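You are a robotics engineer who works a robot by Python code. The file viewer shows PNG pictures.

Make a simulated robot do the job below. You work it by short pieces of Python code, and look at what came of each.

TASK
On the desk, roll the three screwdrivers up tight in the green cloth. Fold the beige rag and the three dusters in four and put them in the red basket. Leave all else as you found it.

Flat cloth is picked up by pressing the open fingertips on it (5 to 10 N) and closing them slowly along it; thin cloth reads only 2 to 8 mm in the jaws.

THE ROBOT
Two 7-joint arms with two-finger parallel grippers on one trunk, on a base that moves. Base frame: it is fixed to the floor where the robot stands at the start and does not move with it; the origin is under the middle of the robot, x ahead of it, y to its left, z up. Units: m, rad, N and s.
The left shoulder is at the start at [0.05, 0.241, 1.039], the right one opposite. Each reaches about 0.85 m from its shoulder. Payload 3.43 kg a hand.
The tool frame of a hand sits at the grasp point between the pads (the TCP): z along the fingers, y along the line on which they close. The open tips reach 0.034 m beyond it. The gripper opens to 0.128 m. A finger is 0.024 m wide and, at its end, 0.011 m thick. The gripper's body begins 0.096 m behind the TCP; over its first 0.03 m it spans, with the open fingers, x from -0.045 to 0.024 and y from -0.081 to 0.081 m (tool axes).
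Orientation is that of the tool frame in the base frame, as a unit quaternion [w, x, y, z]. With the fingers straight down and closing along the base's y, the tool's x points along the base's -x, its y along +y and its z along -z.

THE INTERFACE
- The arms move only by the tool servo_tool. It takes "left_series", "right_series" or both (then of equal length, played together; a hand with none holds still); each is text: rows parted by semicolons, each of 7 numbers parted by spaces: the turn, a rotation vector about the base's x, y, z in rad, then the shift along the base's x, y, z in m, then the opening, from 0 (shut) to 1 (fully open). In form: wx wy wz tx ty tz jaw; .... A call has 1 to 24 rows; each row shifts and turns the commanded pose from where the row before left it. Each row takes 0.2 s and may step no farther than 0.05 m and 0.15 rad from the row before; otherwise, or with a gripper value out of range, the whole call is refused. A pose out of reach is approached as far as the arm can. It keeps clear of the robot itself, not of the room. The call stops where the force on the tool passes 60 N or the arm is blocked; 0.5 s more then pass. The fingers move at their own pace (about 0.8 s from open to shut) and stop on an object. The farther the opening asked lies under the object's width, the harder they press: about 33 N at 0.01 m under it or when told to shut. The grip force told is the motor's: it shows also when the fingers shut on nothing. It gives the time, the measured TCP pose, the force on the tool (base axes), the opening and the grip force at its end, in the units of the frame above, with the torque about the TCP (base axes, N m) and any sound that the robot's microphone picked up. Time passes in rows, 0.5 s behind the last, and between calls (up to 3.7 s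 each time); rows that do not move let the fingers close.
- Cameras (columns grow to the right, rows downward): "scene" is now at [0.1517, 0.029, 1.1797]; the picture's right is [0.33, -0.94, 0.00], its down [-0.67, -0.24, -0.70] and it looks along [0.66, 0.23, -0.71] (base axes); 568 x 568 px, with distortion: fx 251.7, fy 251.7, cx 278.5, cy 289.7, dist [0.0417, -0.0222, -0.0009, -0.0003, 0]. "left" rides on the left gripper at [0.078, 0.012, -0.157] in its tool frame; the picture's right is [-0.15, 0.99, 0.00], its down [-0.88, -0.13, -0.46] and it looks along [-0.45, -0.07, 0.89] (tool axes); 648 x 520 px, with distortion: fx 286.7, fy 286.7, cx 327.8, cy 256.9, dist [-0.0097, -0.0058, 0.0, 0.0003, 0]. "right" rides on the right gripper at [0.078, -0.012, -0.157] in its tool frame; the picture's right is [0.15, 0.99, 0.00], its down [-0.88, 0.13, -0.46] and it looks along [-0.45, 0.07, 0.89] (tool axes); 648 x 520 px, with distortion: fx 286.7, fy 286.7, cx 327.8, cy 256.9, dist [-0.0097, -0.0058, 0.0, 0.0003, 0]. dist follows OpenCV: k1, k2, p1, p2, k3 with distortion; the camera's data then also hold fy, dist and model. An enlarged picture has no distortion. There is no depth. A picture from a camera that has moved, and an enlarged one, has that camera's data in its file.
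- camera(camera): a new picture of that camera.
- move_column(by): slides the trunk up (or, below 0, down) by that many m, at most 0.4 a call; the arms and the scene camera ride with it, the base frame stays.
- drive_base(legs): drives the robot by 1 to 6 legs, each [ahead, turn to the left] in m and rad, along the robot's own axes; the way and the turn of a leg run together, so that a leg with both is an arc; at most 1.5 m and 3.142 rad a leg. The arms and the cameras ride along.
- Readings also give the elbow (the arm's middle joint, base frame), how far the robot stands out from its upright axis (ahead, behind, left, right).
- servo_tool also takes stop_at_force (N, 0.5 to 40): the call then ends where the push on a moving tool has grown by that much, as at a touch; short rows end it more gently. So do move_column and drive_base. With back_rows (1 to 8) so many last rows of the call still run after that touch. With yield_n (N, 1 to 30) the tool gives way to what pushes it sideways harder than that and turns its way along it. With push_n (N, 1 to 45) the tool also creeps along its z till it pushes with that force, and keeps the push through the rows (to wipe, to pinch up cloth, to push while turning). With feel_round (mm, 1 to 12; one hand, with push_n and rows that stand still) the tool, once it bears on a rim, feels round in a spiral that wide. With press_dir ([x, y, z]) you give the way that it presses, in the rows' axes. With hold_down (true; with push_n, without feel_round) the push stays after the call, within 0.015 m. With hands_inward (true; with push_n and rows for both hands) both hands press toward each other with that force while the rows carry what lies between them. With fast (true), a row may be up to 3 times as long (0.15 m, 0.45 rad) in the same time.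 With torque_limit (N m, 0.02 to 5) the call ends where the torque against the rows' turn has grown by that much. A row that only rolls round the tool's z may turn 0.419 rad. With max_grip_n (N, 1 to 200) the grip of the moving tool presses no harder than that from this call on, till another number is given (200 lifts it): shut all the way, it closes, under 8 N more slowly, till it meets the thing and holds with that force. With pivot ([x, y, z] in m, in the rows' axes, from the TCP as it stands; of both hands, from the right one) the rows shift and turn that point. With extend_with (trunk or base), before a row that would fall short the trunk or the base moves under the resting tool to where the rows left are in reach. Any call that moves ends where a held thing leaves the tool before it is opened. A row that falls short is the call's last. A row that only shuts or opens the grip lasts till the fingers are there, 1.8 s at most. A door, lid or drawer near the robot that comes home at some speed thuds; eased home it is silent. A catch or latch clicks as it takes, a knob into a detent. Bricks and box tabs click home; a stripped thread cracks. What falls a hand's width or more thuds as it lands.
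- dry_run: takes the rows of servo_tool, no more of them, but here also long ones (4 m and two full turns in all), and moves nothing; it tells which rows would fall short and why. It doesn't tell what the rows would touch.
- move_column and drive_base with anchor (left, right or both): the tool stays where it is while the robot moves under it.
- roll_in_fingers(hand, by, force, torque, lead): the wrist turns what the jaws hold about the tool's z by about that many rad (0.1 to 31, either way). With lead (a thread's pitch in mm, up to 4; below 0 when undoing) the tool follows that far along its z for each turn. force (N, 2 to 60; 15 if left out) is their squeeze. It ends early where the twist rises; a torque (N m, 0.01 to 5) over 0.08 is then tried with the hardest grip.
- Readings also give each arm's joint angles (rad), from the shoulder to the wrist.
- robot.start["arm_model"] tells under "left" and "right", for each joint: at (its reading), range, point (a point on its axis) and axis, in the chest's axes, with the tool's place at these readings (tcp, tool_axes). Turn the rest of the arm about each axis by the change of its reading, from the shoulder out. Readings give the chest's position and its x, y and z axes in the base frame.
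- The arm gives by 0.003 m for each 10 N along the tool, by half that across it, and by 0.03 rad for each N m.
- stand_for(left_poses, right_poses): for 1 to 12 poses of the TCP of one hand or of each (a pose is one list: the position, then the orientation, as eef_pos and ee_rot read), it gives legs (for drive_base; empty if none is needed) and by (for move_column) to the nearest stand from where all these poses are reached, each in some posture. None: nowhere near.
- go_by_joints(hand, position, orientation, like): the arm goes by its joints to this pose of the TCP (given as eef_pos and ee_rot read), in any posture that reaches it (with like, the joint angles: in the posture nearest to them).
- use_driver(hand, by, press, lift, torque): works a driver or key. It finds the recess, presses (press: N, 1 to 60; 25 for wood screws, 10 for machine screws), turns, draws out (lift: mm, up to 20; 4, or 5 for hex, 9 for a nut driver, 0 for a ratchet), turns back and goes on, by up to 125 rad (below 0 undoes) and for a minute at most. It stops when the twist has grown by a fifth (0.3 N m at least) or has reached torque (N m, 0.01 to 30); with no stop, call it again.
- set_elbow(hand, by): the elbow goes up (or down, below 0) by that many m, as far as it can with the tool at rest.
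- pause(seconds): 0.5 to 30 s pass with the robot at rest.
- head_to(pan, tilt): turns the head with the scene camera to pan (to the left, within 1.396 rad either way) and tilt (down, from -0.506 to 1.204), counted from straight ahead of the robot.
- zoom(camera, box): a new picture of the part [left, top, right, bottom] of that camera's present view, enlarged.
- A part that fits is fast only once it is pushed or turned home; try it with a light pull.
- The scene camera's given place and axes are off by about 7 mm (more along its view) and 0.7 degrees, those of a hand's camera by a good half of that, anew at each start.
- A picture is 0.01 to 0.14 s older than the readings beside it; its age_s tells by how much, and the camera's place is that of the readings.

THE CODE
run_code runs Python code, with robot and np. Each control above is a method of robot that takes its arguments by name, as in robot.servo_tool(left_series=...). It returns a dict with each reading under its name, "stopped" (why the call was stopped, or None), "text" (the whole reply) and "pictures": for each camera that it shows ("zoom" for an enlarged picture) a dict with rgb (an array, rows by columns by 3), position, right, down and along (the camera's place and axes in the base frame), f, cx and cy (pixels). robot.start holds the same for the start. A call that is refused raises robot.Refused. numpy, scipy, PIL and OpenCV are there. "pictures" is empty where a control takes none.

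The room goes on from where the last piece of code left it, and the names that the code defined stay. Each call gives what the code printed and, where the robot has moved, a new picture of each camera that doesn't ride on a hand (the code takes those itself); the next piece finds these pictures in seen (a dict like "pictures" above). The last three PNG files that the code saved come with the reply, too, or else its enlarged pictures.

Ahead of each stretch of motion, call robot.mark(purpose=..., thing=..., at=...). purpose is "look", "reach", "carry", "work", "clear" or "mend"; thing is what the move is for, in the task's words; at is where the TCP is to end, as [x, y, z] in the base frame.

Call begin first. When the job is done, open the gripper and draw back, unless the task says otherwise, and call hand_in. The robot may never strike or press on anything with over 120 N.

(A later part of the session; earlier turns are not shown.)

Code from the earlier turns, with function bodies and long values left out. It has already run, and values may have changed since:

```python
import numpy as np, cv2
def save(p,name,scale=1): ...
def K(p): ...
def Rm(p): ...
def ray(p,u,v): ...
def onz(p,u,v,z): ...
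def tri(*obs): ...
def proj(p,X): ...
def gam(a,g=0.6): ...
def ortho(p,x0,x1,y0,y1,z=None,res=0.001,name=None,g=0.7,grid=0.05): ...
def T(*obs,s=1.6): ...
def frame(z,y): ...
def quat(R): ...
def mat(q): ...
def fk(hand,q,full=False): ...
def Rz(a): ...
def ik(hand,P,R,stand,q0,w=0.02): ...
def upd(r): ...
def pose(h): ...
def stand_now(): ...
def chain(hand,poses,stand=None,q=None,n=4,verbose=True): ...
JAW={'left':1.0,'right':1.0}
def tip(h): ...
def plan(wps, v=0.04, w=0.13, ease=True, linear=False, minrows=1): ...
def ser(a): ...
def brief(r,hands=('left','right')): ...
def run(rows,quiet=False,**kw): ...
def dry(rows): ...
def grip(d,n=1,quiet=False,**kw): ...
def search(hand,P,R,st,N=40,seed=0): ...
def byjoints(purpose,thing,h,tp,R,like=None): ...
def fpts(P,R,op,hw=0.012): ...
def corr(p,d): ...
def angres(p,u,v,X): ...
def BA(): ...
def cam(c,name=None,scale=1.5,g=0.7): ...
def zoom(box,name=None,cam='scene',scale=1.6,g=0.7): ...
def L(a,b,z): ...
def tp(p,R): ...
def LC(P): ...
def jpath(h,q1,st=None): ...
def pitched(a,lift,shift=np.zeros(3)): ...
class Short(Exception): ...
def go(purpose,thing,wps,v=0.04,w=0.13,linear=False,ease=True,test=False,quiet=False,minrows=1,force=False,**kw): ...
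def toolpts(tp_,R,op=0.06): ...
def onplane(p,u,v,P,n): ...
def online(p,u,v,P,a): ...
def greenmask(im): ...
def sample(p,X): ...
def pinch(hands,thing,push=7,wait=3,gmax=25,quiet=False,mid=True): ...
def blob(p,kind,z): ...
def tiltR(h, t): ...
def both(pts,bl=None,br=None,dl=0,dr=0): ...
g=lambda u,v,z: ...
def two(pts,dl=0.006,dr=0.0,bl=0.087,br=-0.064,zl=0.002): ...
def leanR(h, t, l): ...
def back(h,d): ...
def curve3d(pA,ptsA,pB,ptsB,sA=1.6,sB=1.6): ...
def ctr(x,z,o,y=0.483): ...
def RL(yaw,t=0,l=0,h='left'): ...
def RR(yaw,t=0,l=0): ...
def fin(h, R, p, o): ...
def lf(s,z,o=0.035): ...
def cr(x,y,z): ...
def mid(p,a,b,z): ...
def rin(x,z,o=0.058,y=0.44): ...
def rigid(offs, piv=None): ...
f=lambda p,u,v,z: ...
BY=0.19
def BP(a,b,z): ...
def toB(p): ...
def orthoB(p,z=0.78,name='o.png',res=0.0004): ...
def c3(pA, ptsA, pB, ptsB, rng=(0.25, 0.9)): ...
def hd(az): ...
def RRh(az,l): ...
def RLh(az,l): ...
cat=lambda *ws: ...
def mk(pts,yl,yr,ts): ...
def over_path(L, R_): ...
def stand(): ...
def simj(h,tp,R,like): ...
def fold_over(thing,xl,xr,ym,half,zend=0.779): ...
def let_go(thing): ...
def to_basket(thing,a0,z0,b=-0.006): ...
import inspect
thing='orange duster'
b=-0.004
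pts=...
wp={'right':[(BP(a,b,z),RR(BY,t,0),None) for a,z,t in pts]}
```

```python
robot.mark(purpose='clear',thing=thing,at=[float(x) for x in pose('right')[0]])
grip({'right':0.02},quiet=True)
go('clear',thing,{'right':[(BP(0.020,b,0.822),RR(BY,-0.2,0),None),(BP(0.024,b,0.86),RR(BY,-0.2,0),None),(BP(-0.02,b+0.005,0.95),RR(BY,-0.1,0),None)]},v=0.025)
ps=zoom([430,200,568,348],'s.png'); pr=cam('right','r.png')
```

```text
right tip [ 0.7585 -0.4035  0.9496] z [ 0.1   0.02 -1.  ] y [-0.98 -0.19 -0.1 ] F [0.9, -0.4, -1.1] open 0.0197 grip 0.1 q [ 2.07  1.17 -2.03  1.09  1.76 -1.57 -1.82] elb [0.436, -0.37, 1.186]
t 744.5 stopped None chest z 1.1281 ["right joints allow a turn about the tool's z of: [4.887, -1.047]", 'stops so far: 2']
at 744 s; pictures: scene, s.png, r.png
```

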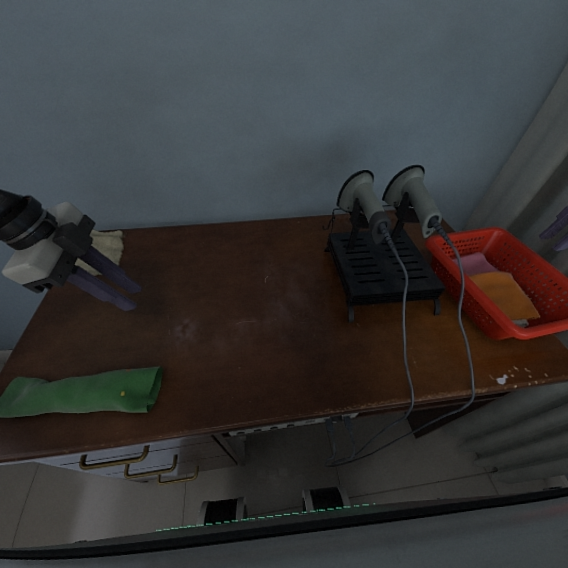

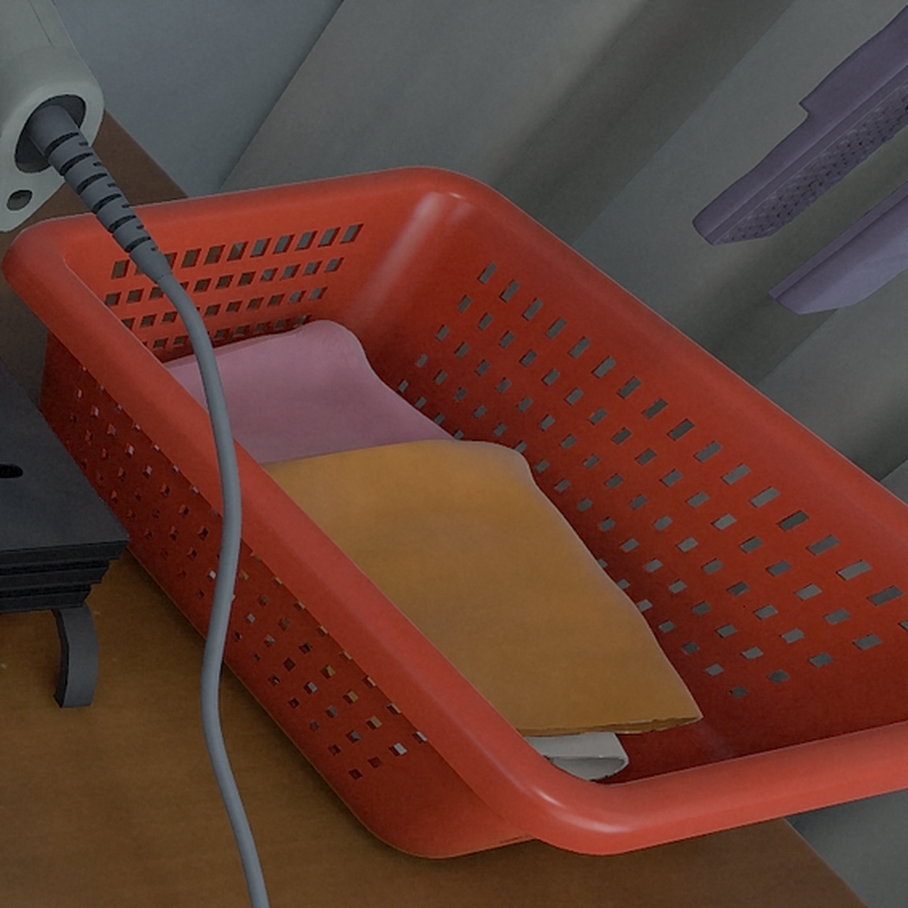

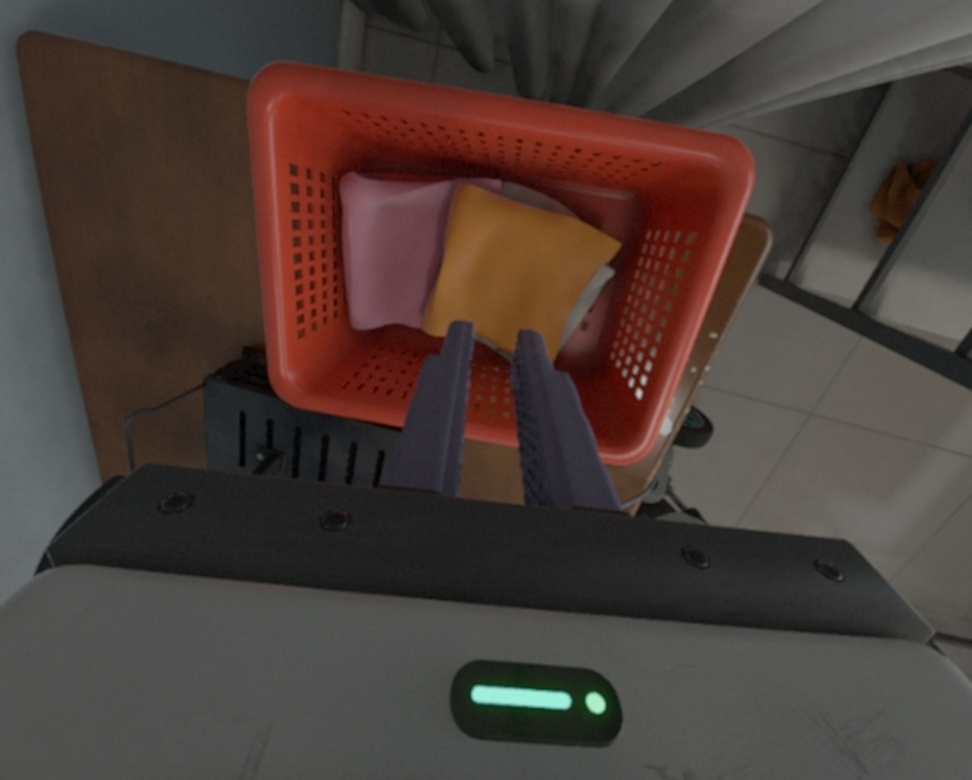

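```python
thing='beige rag'
wp={'left':[([0.73,0.45,0.89],RL(0.5,-0.08,0.35),0.035),([0.77,0.50,0.895],RL(1.0,-0.05,0.42),0.04),([0.81,0.55,0.89],RL(1.5,0,0.5),0.045),([0.85,0.585,0.87],RLh(0.3,0.58),0.05)],
    'right':[([0.70,-0.37,1.02],RR(BY,-0.03,0),None),([0.60,-0.18,1.04],RR(0.2,0,0),0.03),([0.61,0,1.03],RR(0.2,0,0),0.04),([0.66,0.10,1.0],RR(0.3,0,0),0.05)]}
if go('reach',thing,wp,v=0.04,test=True):
    go('reach',thing,wp,v=0.04)
    ps=zoom([50,205,150,305],'s.png'); pl=cam('left','l.png')
```

```text
19 rows every row is in reach
left tip [0.85   0.5856 0.8709] z [ 0.52  0.16 -0.84] y [-0.29  0.96 -0.  ] F [-0.6, -0.7, 0.2] open 0.051 grip 0.2 q [ 1.77  1.01 -1.96  1.52  1.23 -0.96  0.91] elb [0.432, 0.644, 1.157]
right tip [0.6598 0.0997 0.9996] z [-0.  0. -1.] y [-0.96 -0.3   0.  ] F [-0.2, -1.6, -0.9] open 0.0498 grip 0.0 q [ 2.17  0.37 -1.87  1.67  2.12 -1.47 -0.63] elb [0.549, -0.179, 1.29]
t 748.9 stopped None chest z 1.1291 ["left joints allow a turn about the tool's z of: [4.014, -2.094]", "right joints allow a turn about the tool's z of: [4.014, -2.443]", 'stops so far: 2']
at 749 s; pictures: scene, s.png, l.png
```

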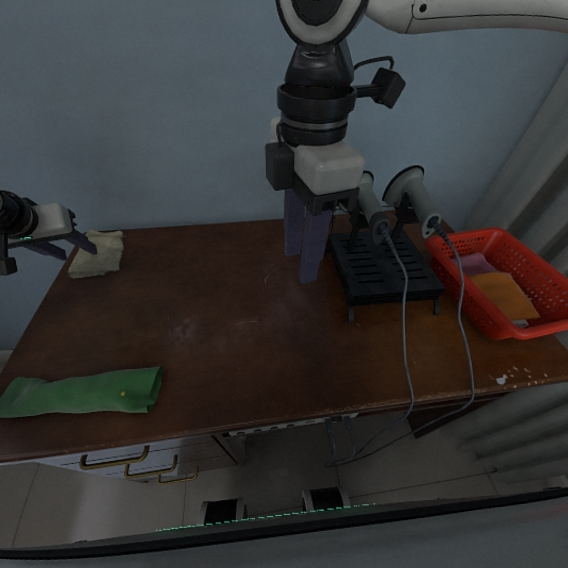

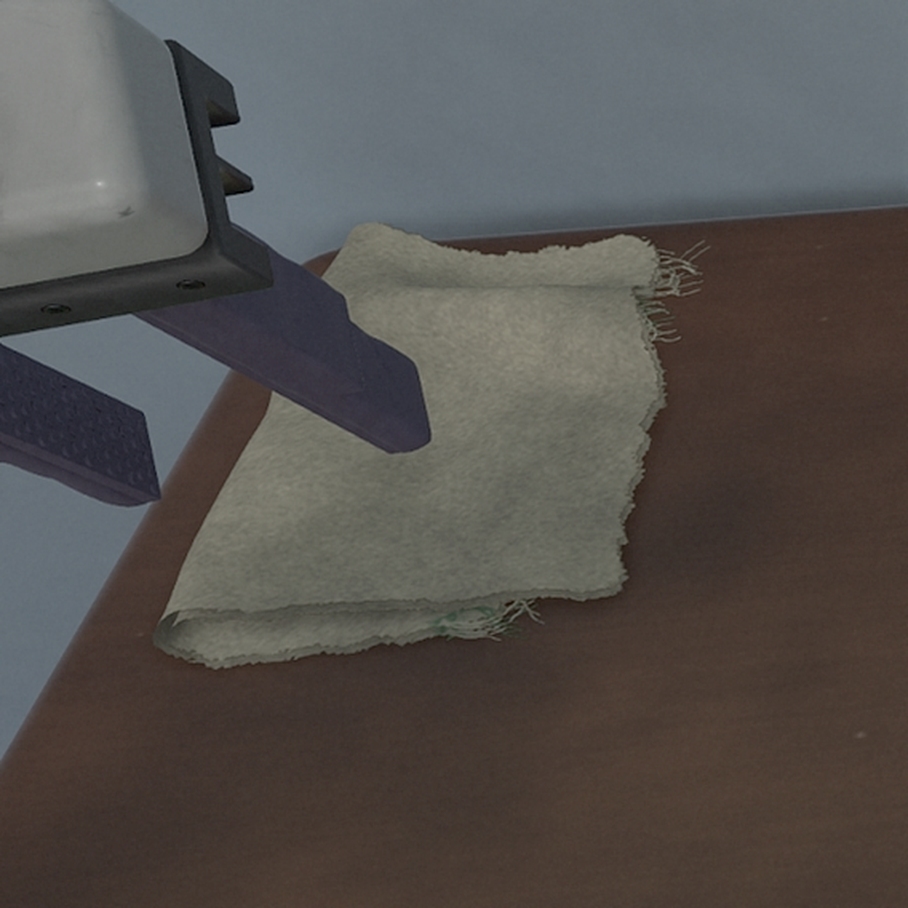

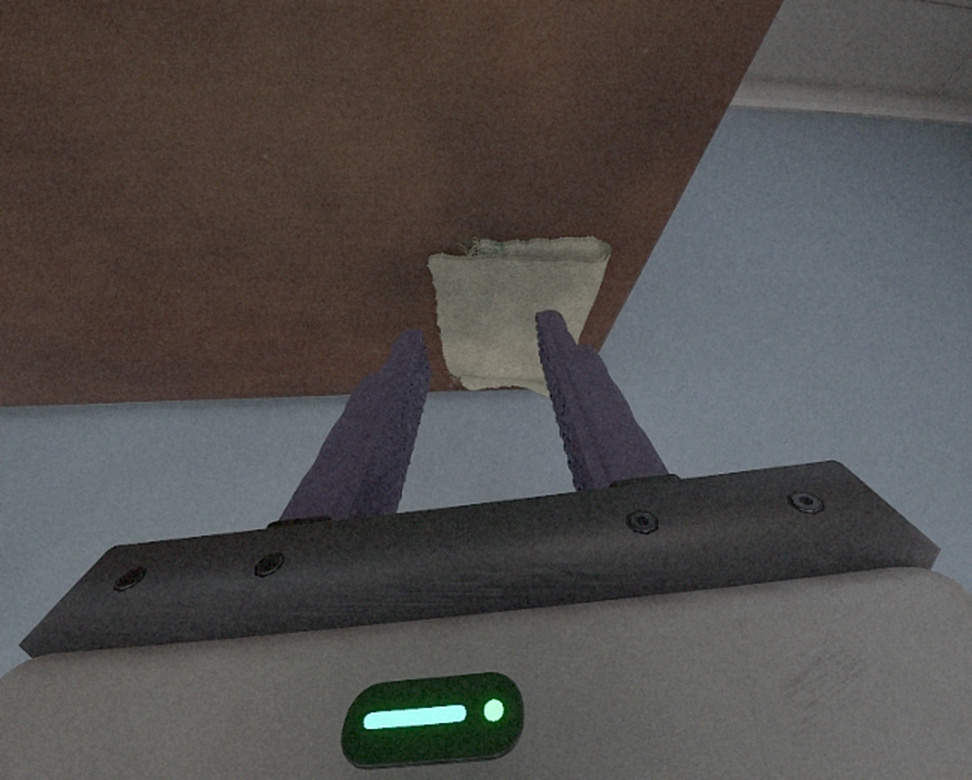

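```python
pz=zoom([270,140,420,275],'l.png',cam='left')
print(pz['rgb'].shape)
```

```text
(520, 648, 3)
at 749 s; pictures: l.png
```

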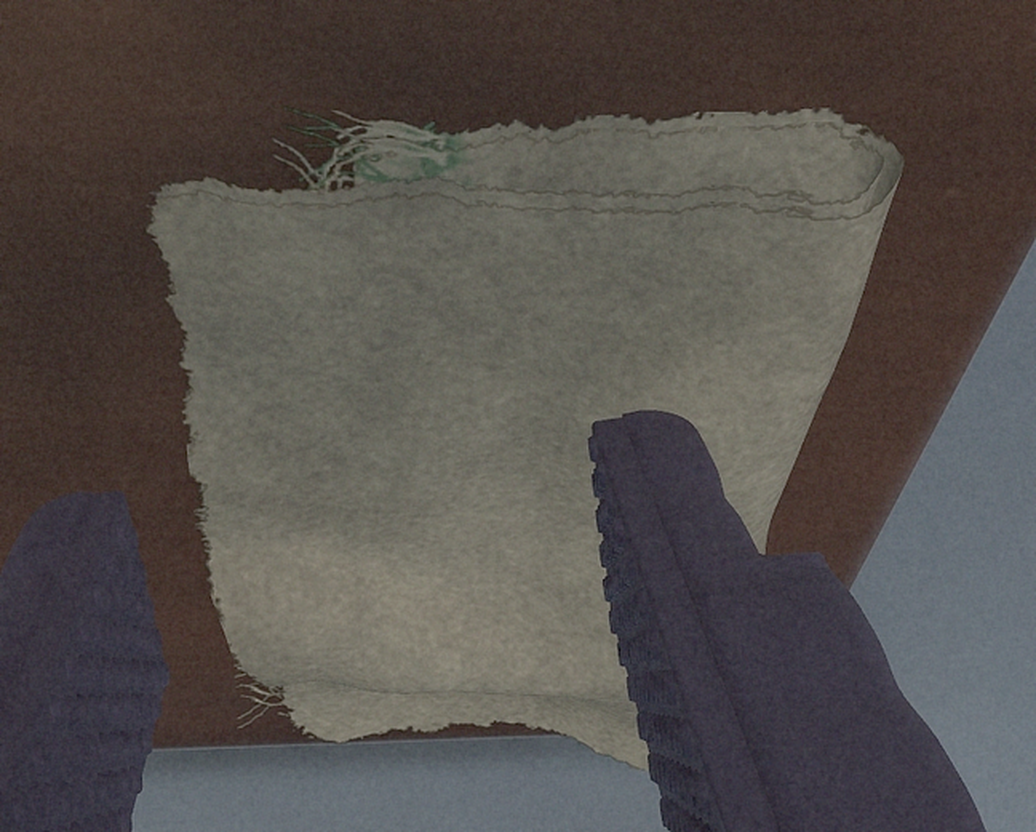

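```python
for n,a,c in [('top nr',(622,592),(155,190)),('fold near',(155,635),(903,160)),('bottom near left',(215,667),(830,110)),('thread tip',(542,620),(275,140)),('green',(445,628),(450,140)),('far right',(640,238),(325,740)),('top near left',(200,612),(830,218))]:
    print(n,T((ps,*a),(pz,*c)))
print(onz(ps,370/1.6,224/1.6,0.785),onz(ps,705/1.6,246/1.6,0.77),onz(ps,662/1.6,395/1.6,0.765),onz(ps,270/1.6,405/1.6,0.77))
o=ortho(pz,0.85,1.13,0.52,0.76,z=0.766) if 0 else None
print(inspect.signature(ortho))
```

```text
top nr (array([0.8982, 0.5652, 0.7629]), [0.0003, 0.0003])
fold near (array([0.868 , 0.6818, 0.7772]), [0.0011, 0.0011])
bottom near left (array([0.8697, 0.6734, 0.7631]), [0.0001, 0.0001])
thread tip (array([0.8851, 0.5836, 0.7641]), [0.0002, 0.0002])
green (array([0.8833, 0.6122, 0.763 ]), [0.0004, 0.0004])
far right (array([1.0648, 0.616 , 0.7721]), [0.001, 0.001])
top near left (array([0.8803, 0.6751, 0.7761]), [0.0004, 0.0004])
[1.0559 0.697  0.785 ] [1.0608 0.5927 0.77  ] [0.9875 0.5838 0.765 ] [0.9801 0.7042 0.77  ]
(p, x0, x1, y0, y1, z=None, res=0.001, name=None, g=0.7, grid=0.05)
at 749 s; pictures: none, as the robot has not moved
```

```python
from scipy.interpolate import CubicSpline
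K=np.array([[0.922,0.640],[0.875,0.620],[0.815,0.560],[0.755,0.44],[0.70,0.285],[0.685,0.24]])
s_=np.r_[0,np.cumsum(np.linalg.norm(np.diff(K,axis=0),axis=1))]; cs=CubicSpline(s_,K,bc_type='natural')
ss=np.linspace(0,s_[-1],400); Pp=cs(ss); th=[0.2]
for i in range(1,400):
    d=Pp[i]-Pp[i-1]; n_=np.array([-np.sin(th[-1]),np.cos(th[-1])]); th.append(th[-1]-(d@n_)/0.10)
th=np.array(th)
def leanf(s): return 0.5*max(0,1-s/0.2)**1.0
DR=[]
for s in np.linspace(0,s_[-1],9):
    i=np.argmin(abs(ss-s)); l=leanf(s)
    DR.append(([Pp[i,0],Pp[i,1],0.7635+0.011*np.sin(l)],RLh(th[i],l),None)); print(np.round(Pp[i],3),round(th[i],2),round(l,2))
ctr=Pp[-1]+0.055*np.array([np.cos(th[-1]),np.sin(th[-1])]); print(ctr)
go('reach',thing,{'left':[([0.91,0.633,0.80],RLh(0.2,0.5),0.032)]+DR},v=0.05,w=0.14,test=True)
go('reach',thing,{'right':[([ctr[0],ctr[1],0.765],RR(th[-1],0,0),0.07)]},test=True)
```

```text
[0.922 0.64 ] 0.2 0.5
[0.867 0.615] 0.31 0.35
[0.824 0.572] 0.53 0.2
[0.791 0.521] 0.75 0.05
[0.766 0.468] 0.92 0.0
[0.744 0.411] 1.05 0.0
[0.724 0.354] 1.13 0.0
[0.704 0.297] 1.18 0.0
[0.685 0.24 ] 1.21 0.0
[0.7043 0.2915]
16 rows every row is in reach
10 rows every row is in reach
at 749 s; pictures: scene
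```

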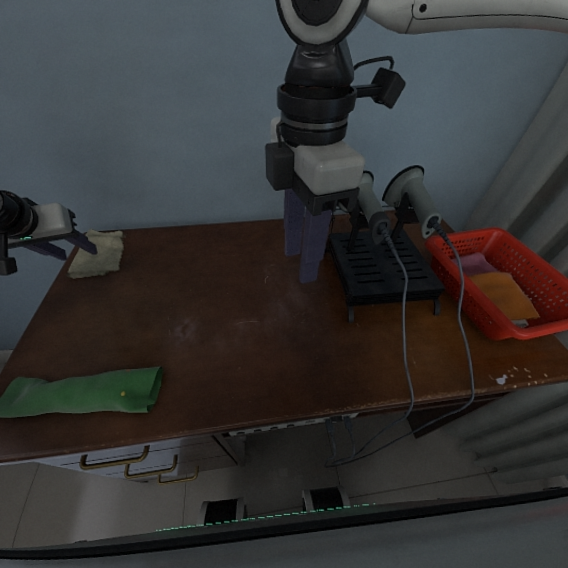

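```python
go('reach',thing,{'left':[([0.905,0.632,0.805],RLh(0.21,0.52),0.032),([0.922,0.640,0.7725],RLh(0.2,0.5),0.032)]},v=0.025,quiet=True)
robot.mark(purpose='carry',thing=thing,at=[0.824,0.572,0.80])
r=run({'left':np.array([[0,0,0,0,0,0,JAW['left']]]*3)},False,push_n=6)
ps=zoom([50,205,150,305],'s.png'); pl=cam('left','l.png')
```

```text
left tip [0.9226 0.6394 0.7717] z [ 0.47  0.1  -0.88] y [-0.2   0.98  0.  ] F [-1.6, -0.6, 2.7] open 0.032 grip 0.1 q [ 1.43  0.67 -1.79  0.68  1.65 -0.79  0.19] elb [0.508, 0.574, 1.088]
t 751.5 stopped None chest z 1.1291 ["left joints allow a turn about the tool's z of: [3.142, -2.793]", 'stops so far: 2']
at 752 s; pictures: scene, s.png, l.png
```

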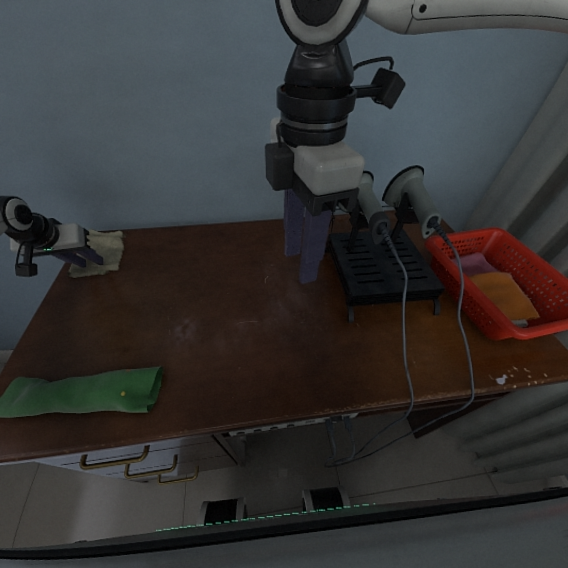

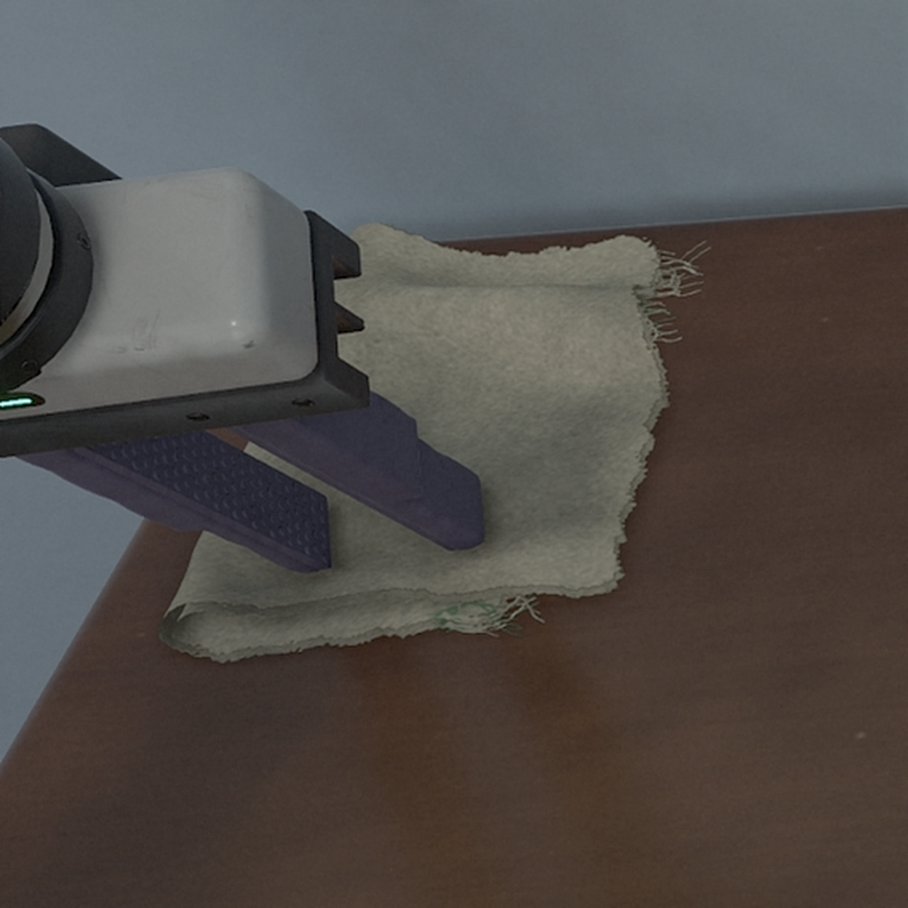

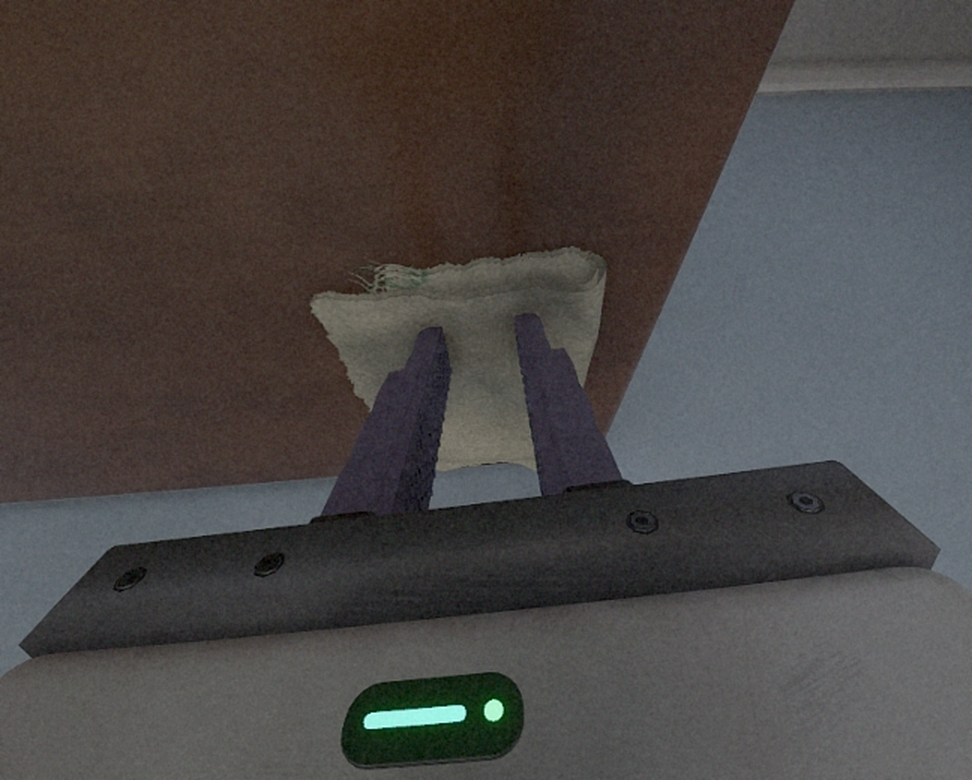

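```python
DR2=[([p[0],p[1],p[2]+0.0025],R,None) for p,R,_ in DR]
go('carry',thing,{'left':DR2[1:3]},v=0.018,push_n=6)
ps=zoom([60,205,200,345],'s.png'); pl=cam('left','l.png')
```

```text
left tip [0.8325 0.5756 0.7672] z [ 0.19  0.1  -0.98] y [-0.5   0.86 -0.  ] F [3.5, 4.6, 14.5] open 0.0318 grip 0.0 q [ 1.53  0.74 -1.86  1.04  1.55 -1.12  0.8 ] elb [0.497, 0.592, 1.113]
t 753.7 stopped None chest z 1.1291 ["left joints allow a turn about the tool's z of: [3.665, -2.094]", 'stops so far: 2']
at 754 s; pictures: scene, s.png, l.png
```

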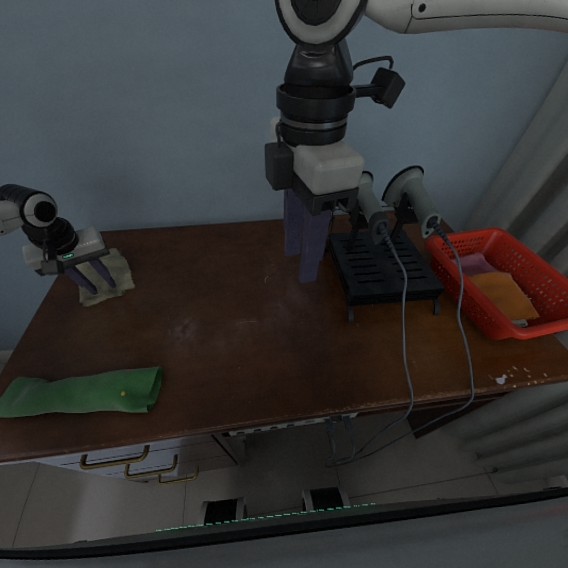

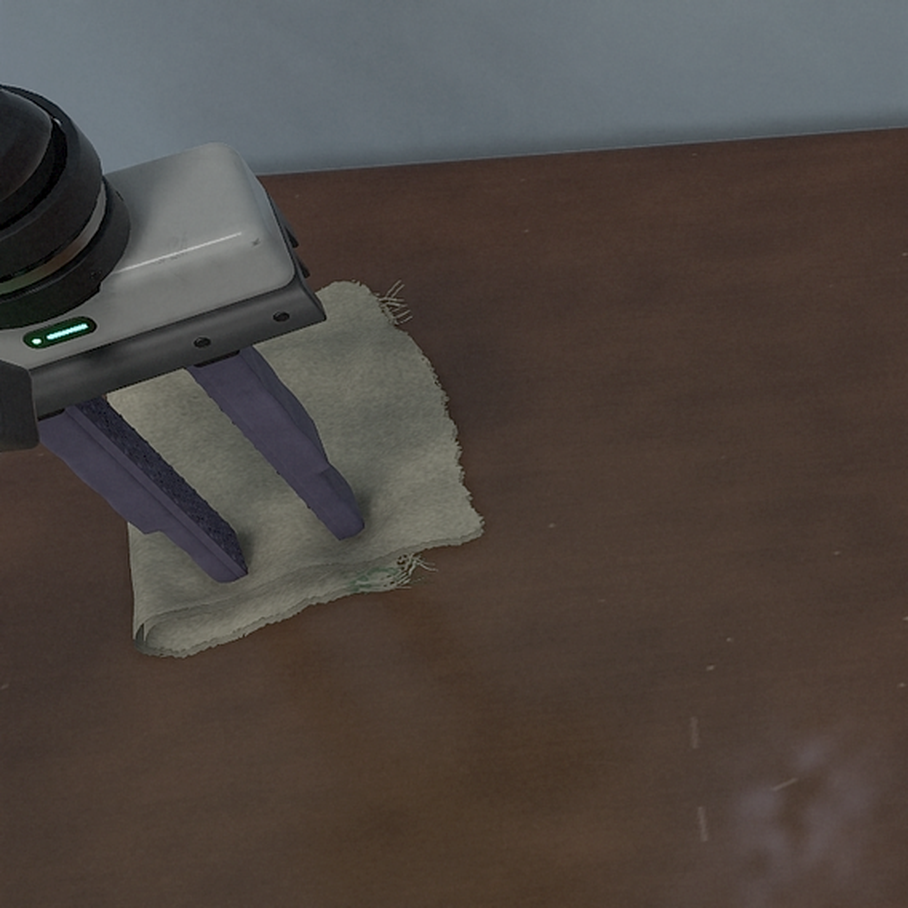

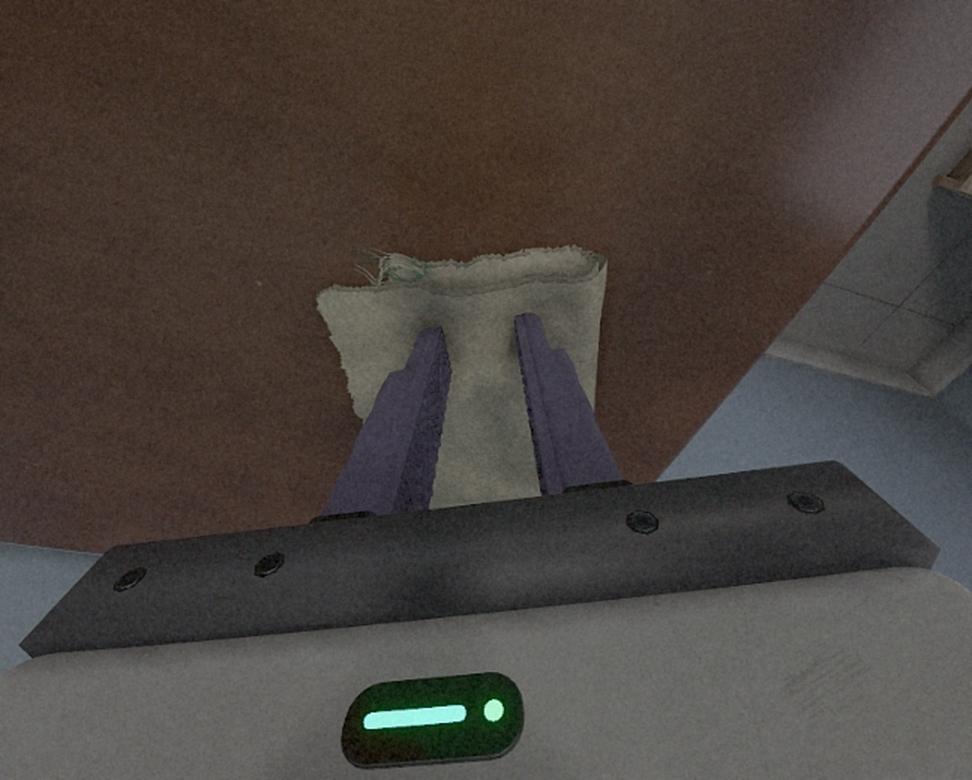

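```python
wp=[([0.794,0.523,0.7668],RLh(0.75,0.05),None),([0.768,0.468,0.7665],RLh(0.92,0),None),([0.746,0.411,0.7665],RLh(1.05,0),None),([0.726,0.354,0.7665],RLh(1.13,0),None),([0.706,0.297,0.7665],RLh(1.18,0),None),([0.692,0.257,0.7665],RLh(1.2,0),None)]
go('carry',thing,{'left':wp},v=0.025,push_n=5)
ps=zoom([130,230,300,400],'s.png'); pl=cam('left','l.png'); pr=cam('right','r.png')
```

```text
left tip [0.6889 0.2548 0.7671] z [-0.01 -0.01 -1.  ] y [-0.93  0.37  0.  ] F [0.2, 3.8, 4.4] open 0.032 grip 0.1 q [ 1.5   0.45 -1.76  1.62  1.5  -1.34  2.32] elb [0.548, 0.515, 1.104]
t 757.3 stopped None chest z 1.1291 ["left joints allow a turn about the tool's z of: [5.236, -0.698]", 'stops so far: 2']
at 757 s; pictures: scene, s.png, l.png, r.png
```

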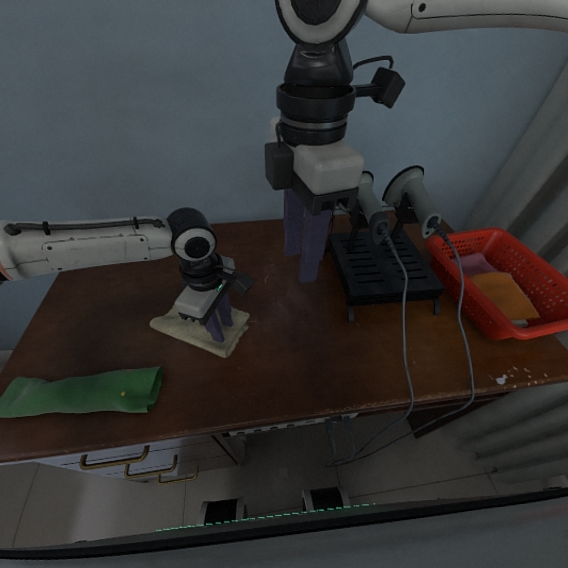

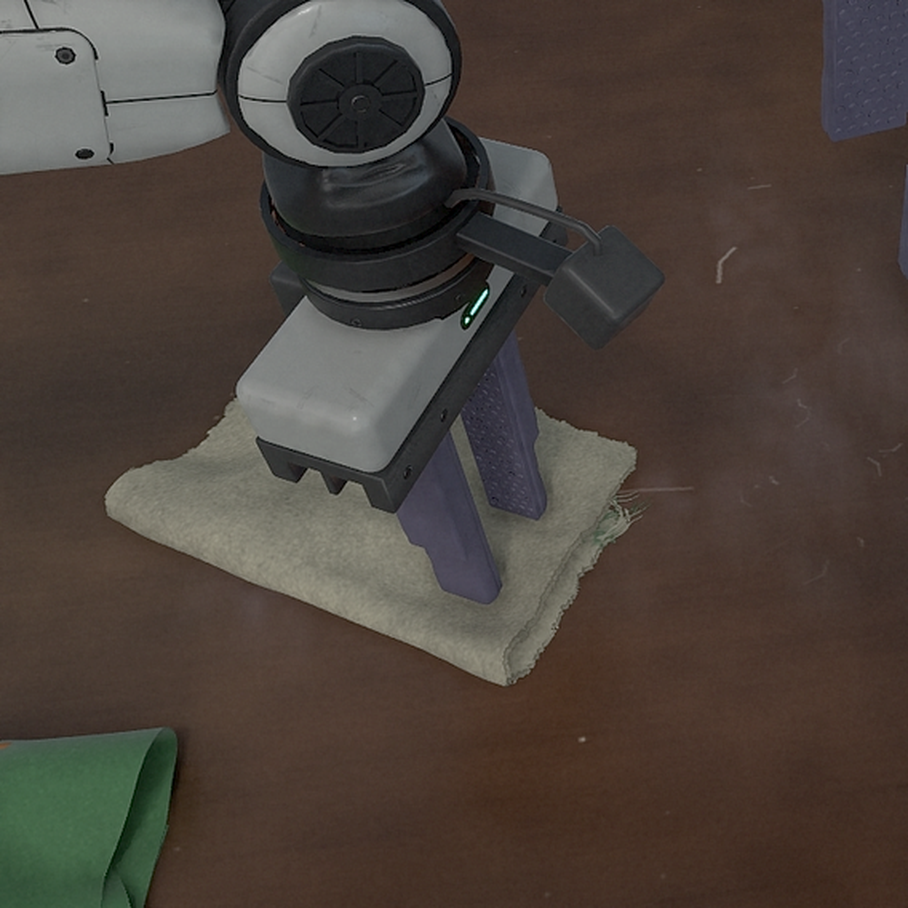

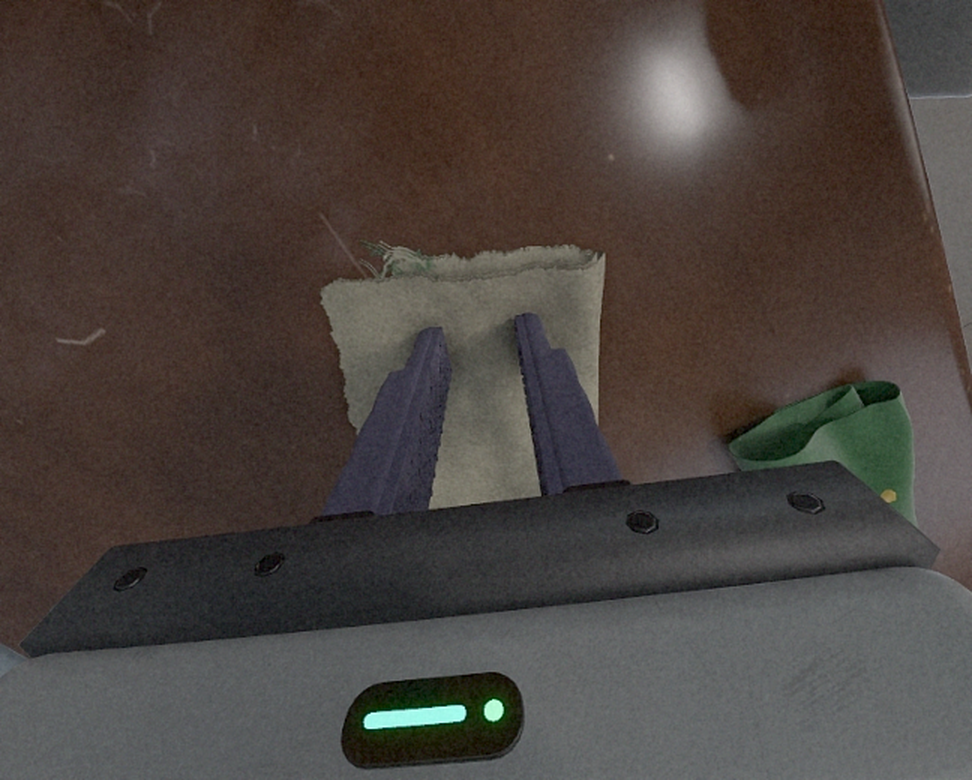

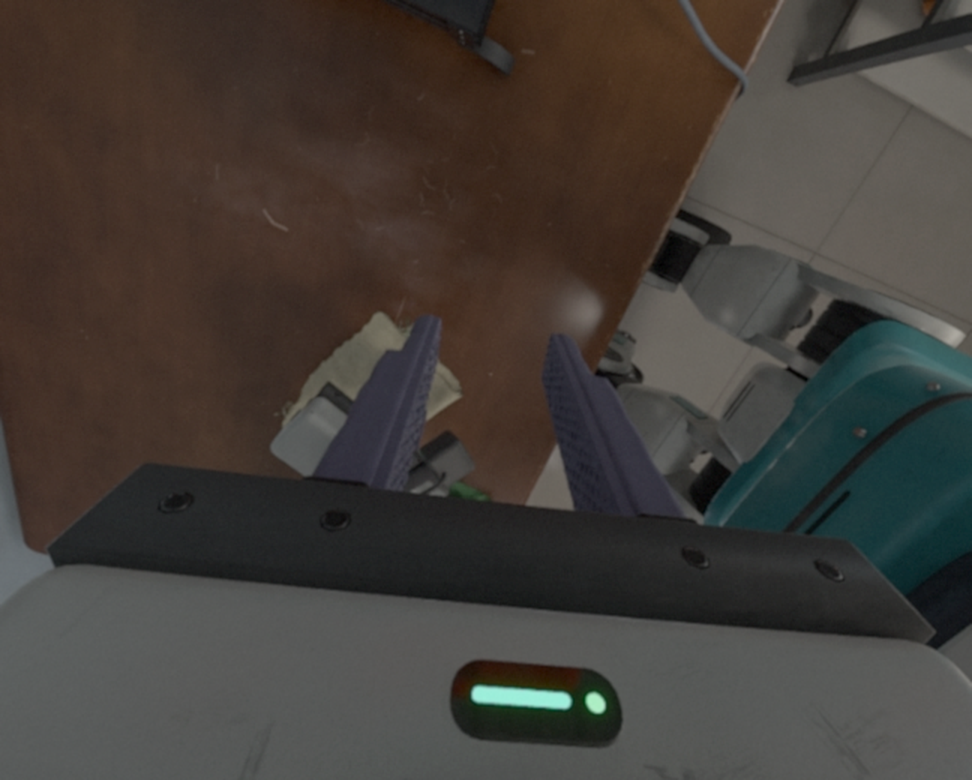

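```python
wp={'left':[([0.69,0.262,0.80],RL(2.72,0,0),None),([0.72,0.35,0.86],RL(2.0,0,0),None),([0.76,0.44,0.885],RL(1.1,0,0.15),None),([0.79,0.49,0.875],RL(0.3,0,0.4),0.05),([0.795,0.50,0.85],RL(-0.3,0,0.6),0.06)],
    'right':[([0.66,0.10,1.0],RR(0.3,0,0),None),([0.66,0.102,1.0],RR(0.35,0,0),None),([0.665,0.12,0.99],RR(0.55,0,0),0.055),([0.675,0.165,0.955],RR(0.8,0,0),0.06),([0.69,0.21,0.91],RR(1.0,0,0),0.066)]}
if go('clear',thing,wp,v=0.04,w=0.145,test=True):
    go('clear',thing,wp,v=0.04,w=0.145)
    ps=zoom([135,260,265,390],'s.png'); pl=cam('left','l.png'); pr=cam('right','r.png')
```

```text
24 rows left hand would fall short: row 23 (row 23: the arm is stretched; short by 0.005 m and 0.07 rad; no clear posture reaches the last pose from here; it does with the base 0.1 m ahead and 0.0 to the left; it does with the tool turned by [0.506, -0.157, 0.0] rad about the base axes; with extend_with the robot looks for a place from which the rows are in reach)
at 757 s; pictures: scene
```

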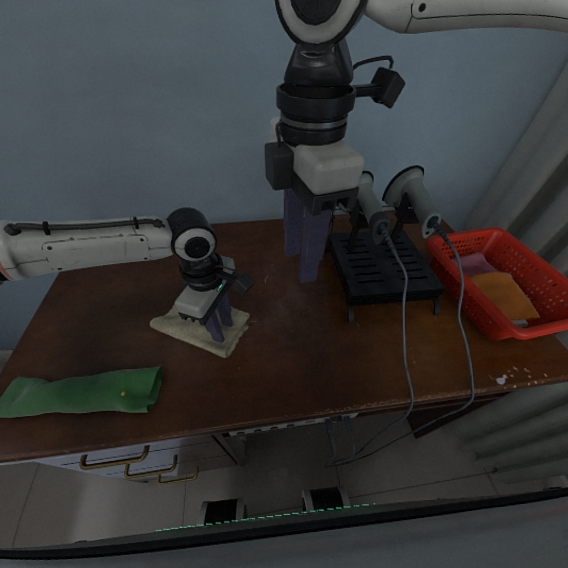

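```python
wp['left']=[([0.69,0.262,0.80],RL(2.72,0,0),None),([0.72,0.35,0.86],RL(2.05,0,0),None),([0.755,0.43,0.885],RL(1.3,0,0.15),None),([0.775,0.48,0.875],RL(0.6,0,0.38),0.05),([0.78,0.495,0.85],RL(0.05,0,0.55),0.06)]
if go('clear',thing,wp,v=0.04,w=0.145,test=True):
    go('clear',thing,wp,v=0.04,w=0.145)
    ps=zoom([135,260,265,390],'s.png'); pl=cam('left','l.png'); pr=cam('right','r.png')
```

```text
22 rows every row is in reach
left tip [0.7792 0.4948 0.8476] z [ 0.03 -0.52 -0.86] y [1.   0.06 0.  ] F [0.5, 1.6, 1.0] open 0.0588 grip 0.0 q [ 1.41  0.85 -1.44  0.92  2.03 -1.49 -1.55] elb [0.472, 0.615, 1.097]
right tip [0.6896 0.2102 0.9096] z [ 0. -0. -1.] y [-0.54 -0.84  0.  ] F [0.6, -0.8, -0.4] open 0.0658 grip 0.0 q [ 1.9   0.02 -1.84  1.33  1.96 -1.4  -1.27] elb [0.59, -0.07, 1.223]
t 762.2 stopped None chest z 1.1285 ["left joints allow a turn about the tool's z of: [1.396, -4.712]", "right joints allow a turn about the tool's z of: [4.189, -1.745]", 'stops so far: 2']
at 762 s; pictures: scene, s.png, l.png, r.png
```

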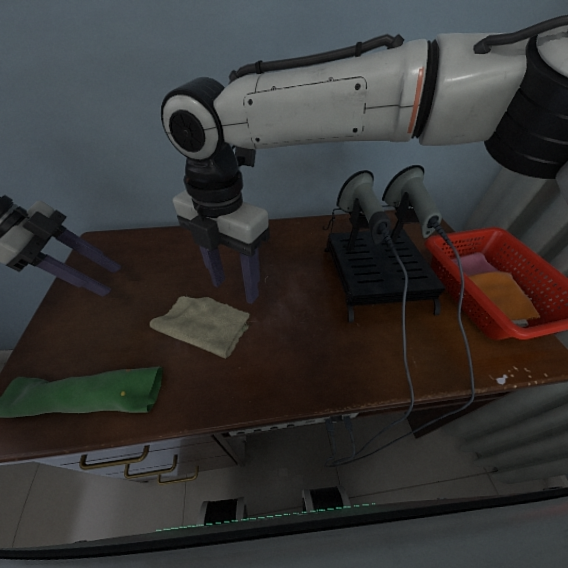

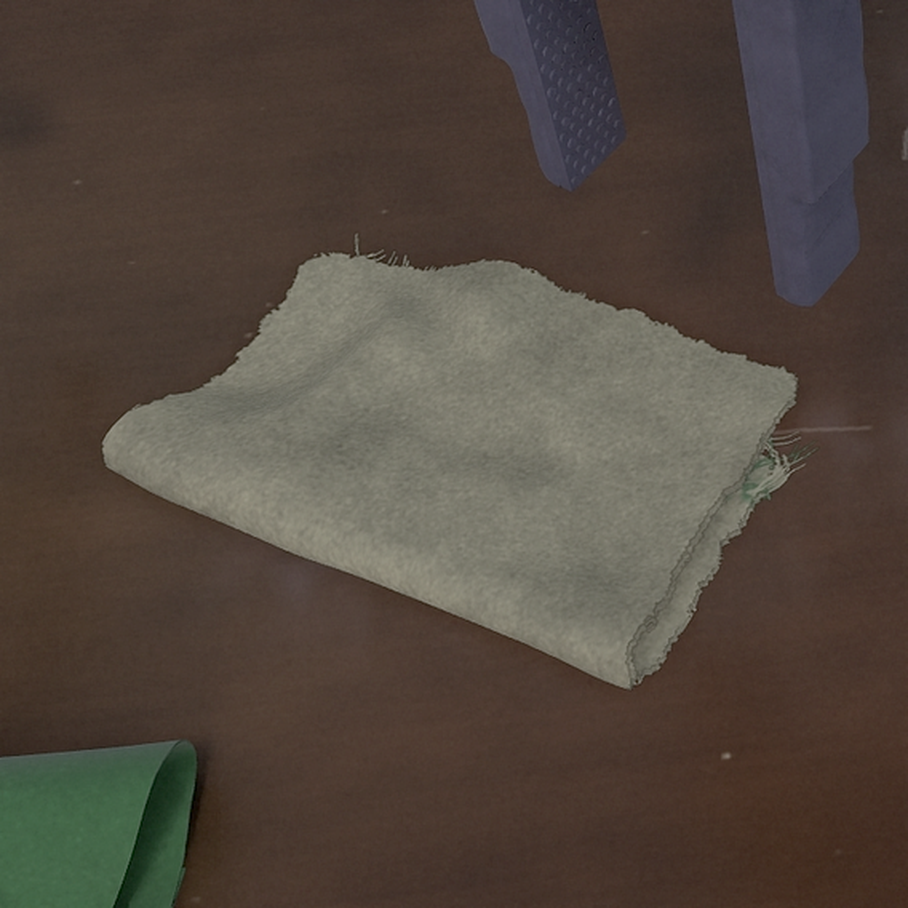

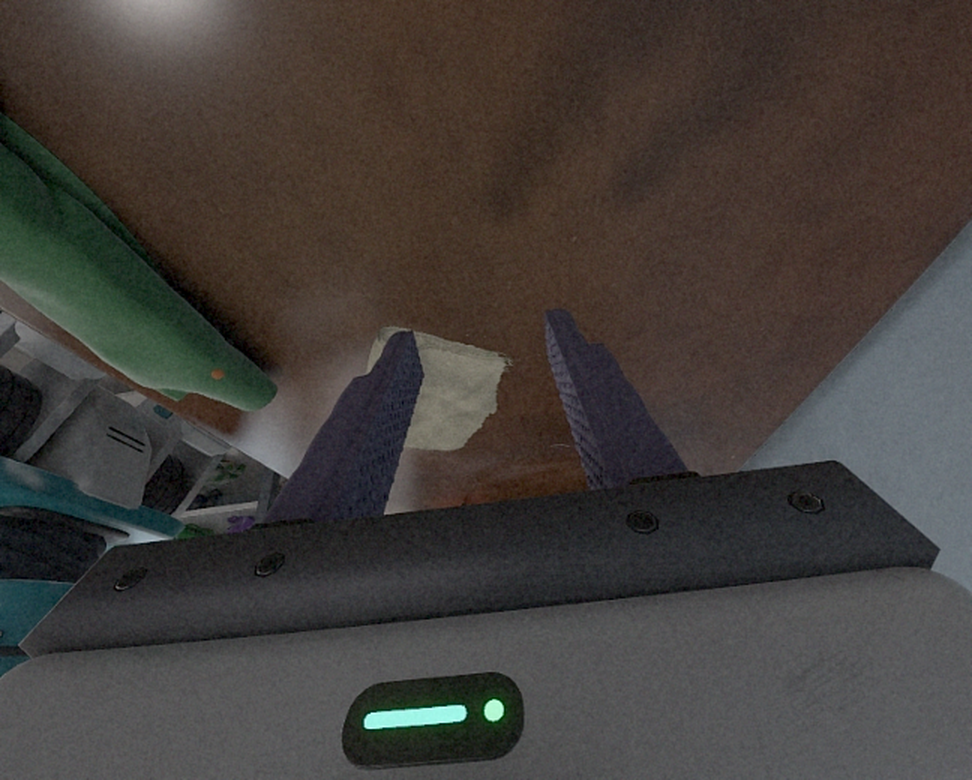

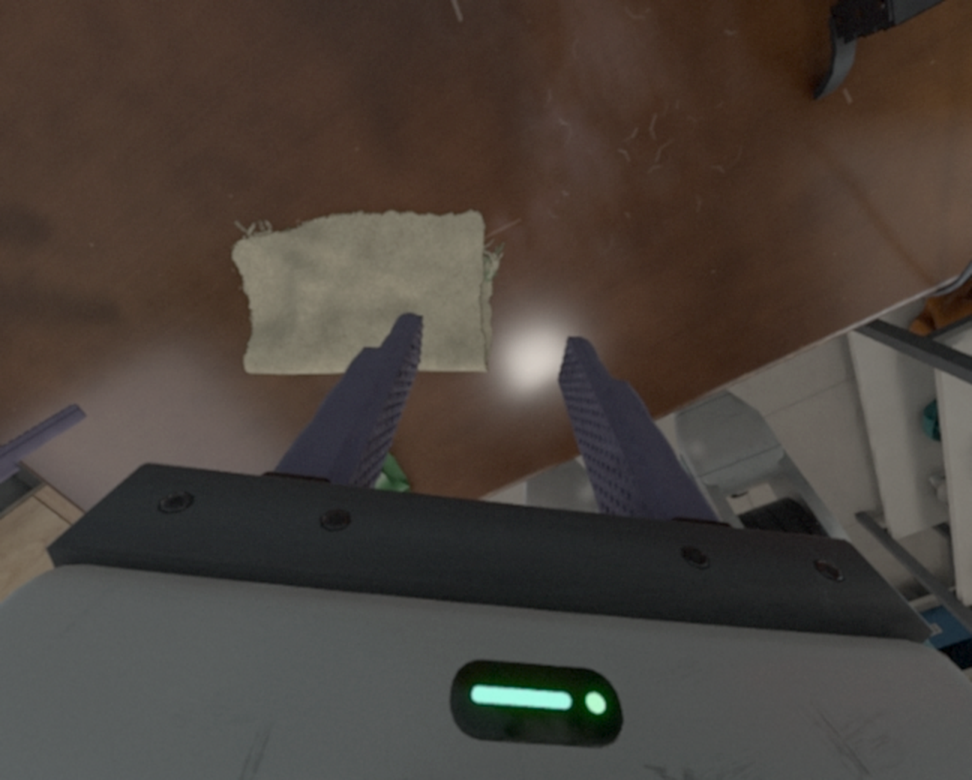

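```python
pzl=zoom([235,205,355,305],'l.png',cam='left'); pzr=zoom([140,120,350,270],'r.png',cam='right')
o=ortho(pzr,0.60,0.84,0.18,0.44,z=0.767,res=0.0003,name='o.png',grid=0.02)
```

```text
at 762 s; pictures: l.png, r.png, o.png
```

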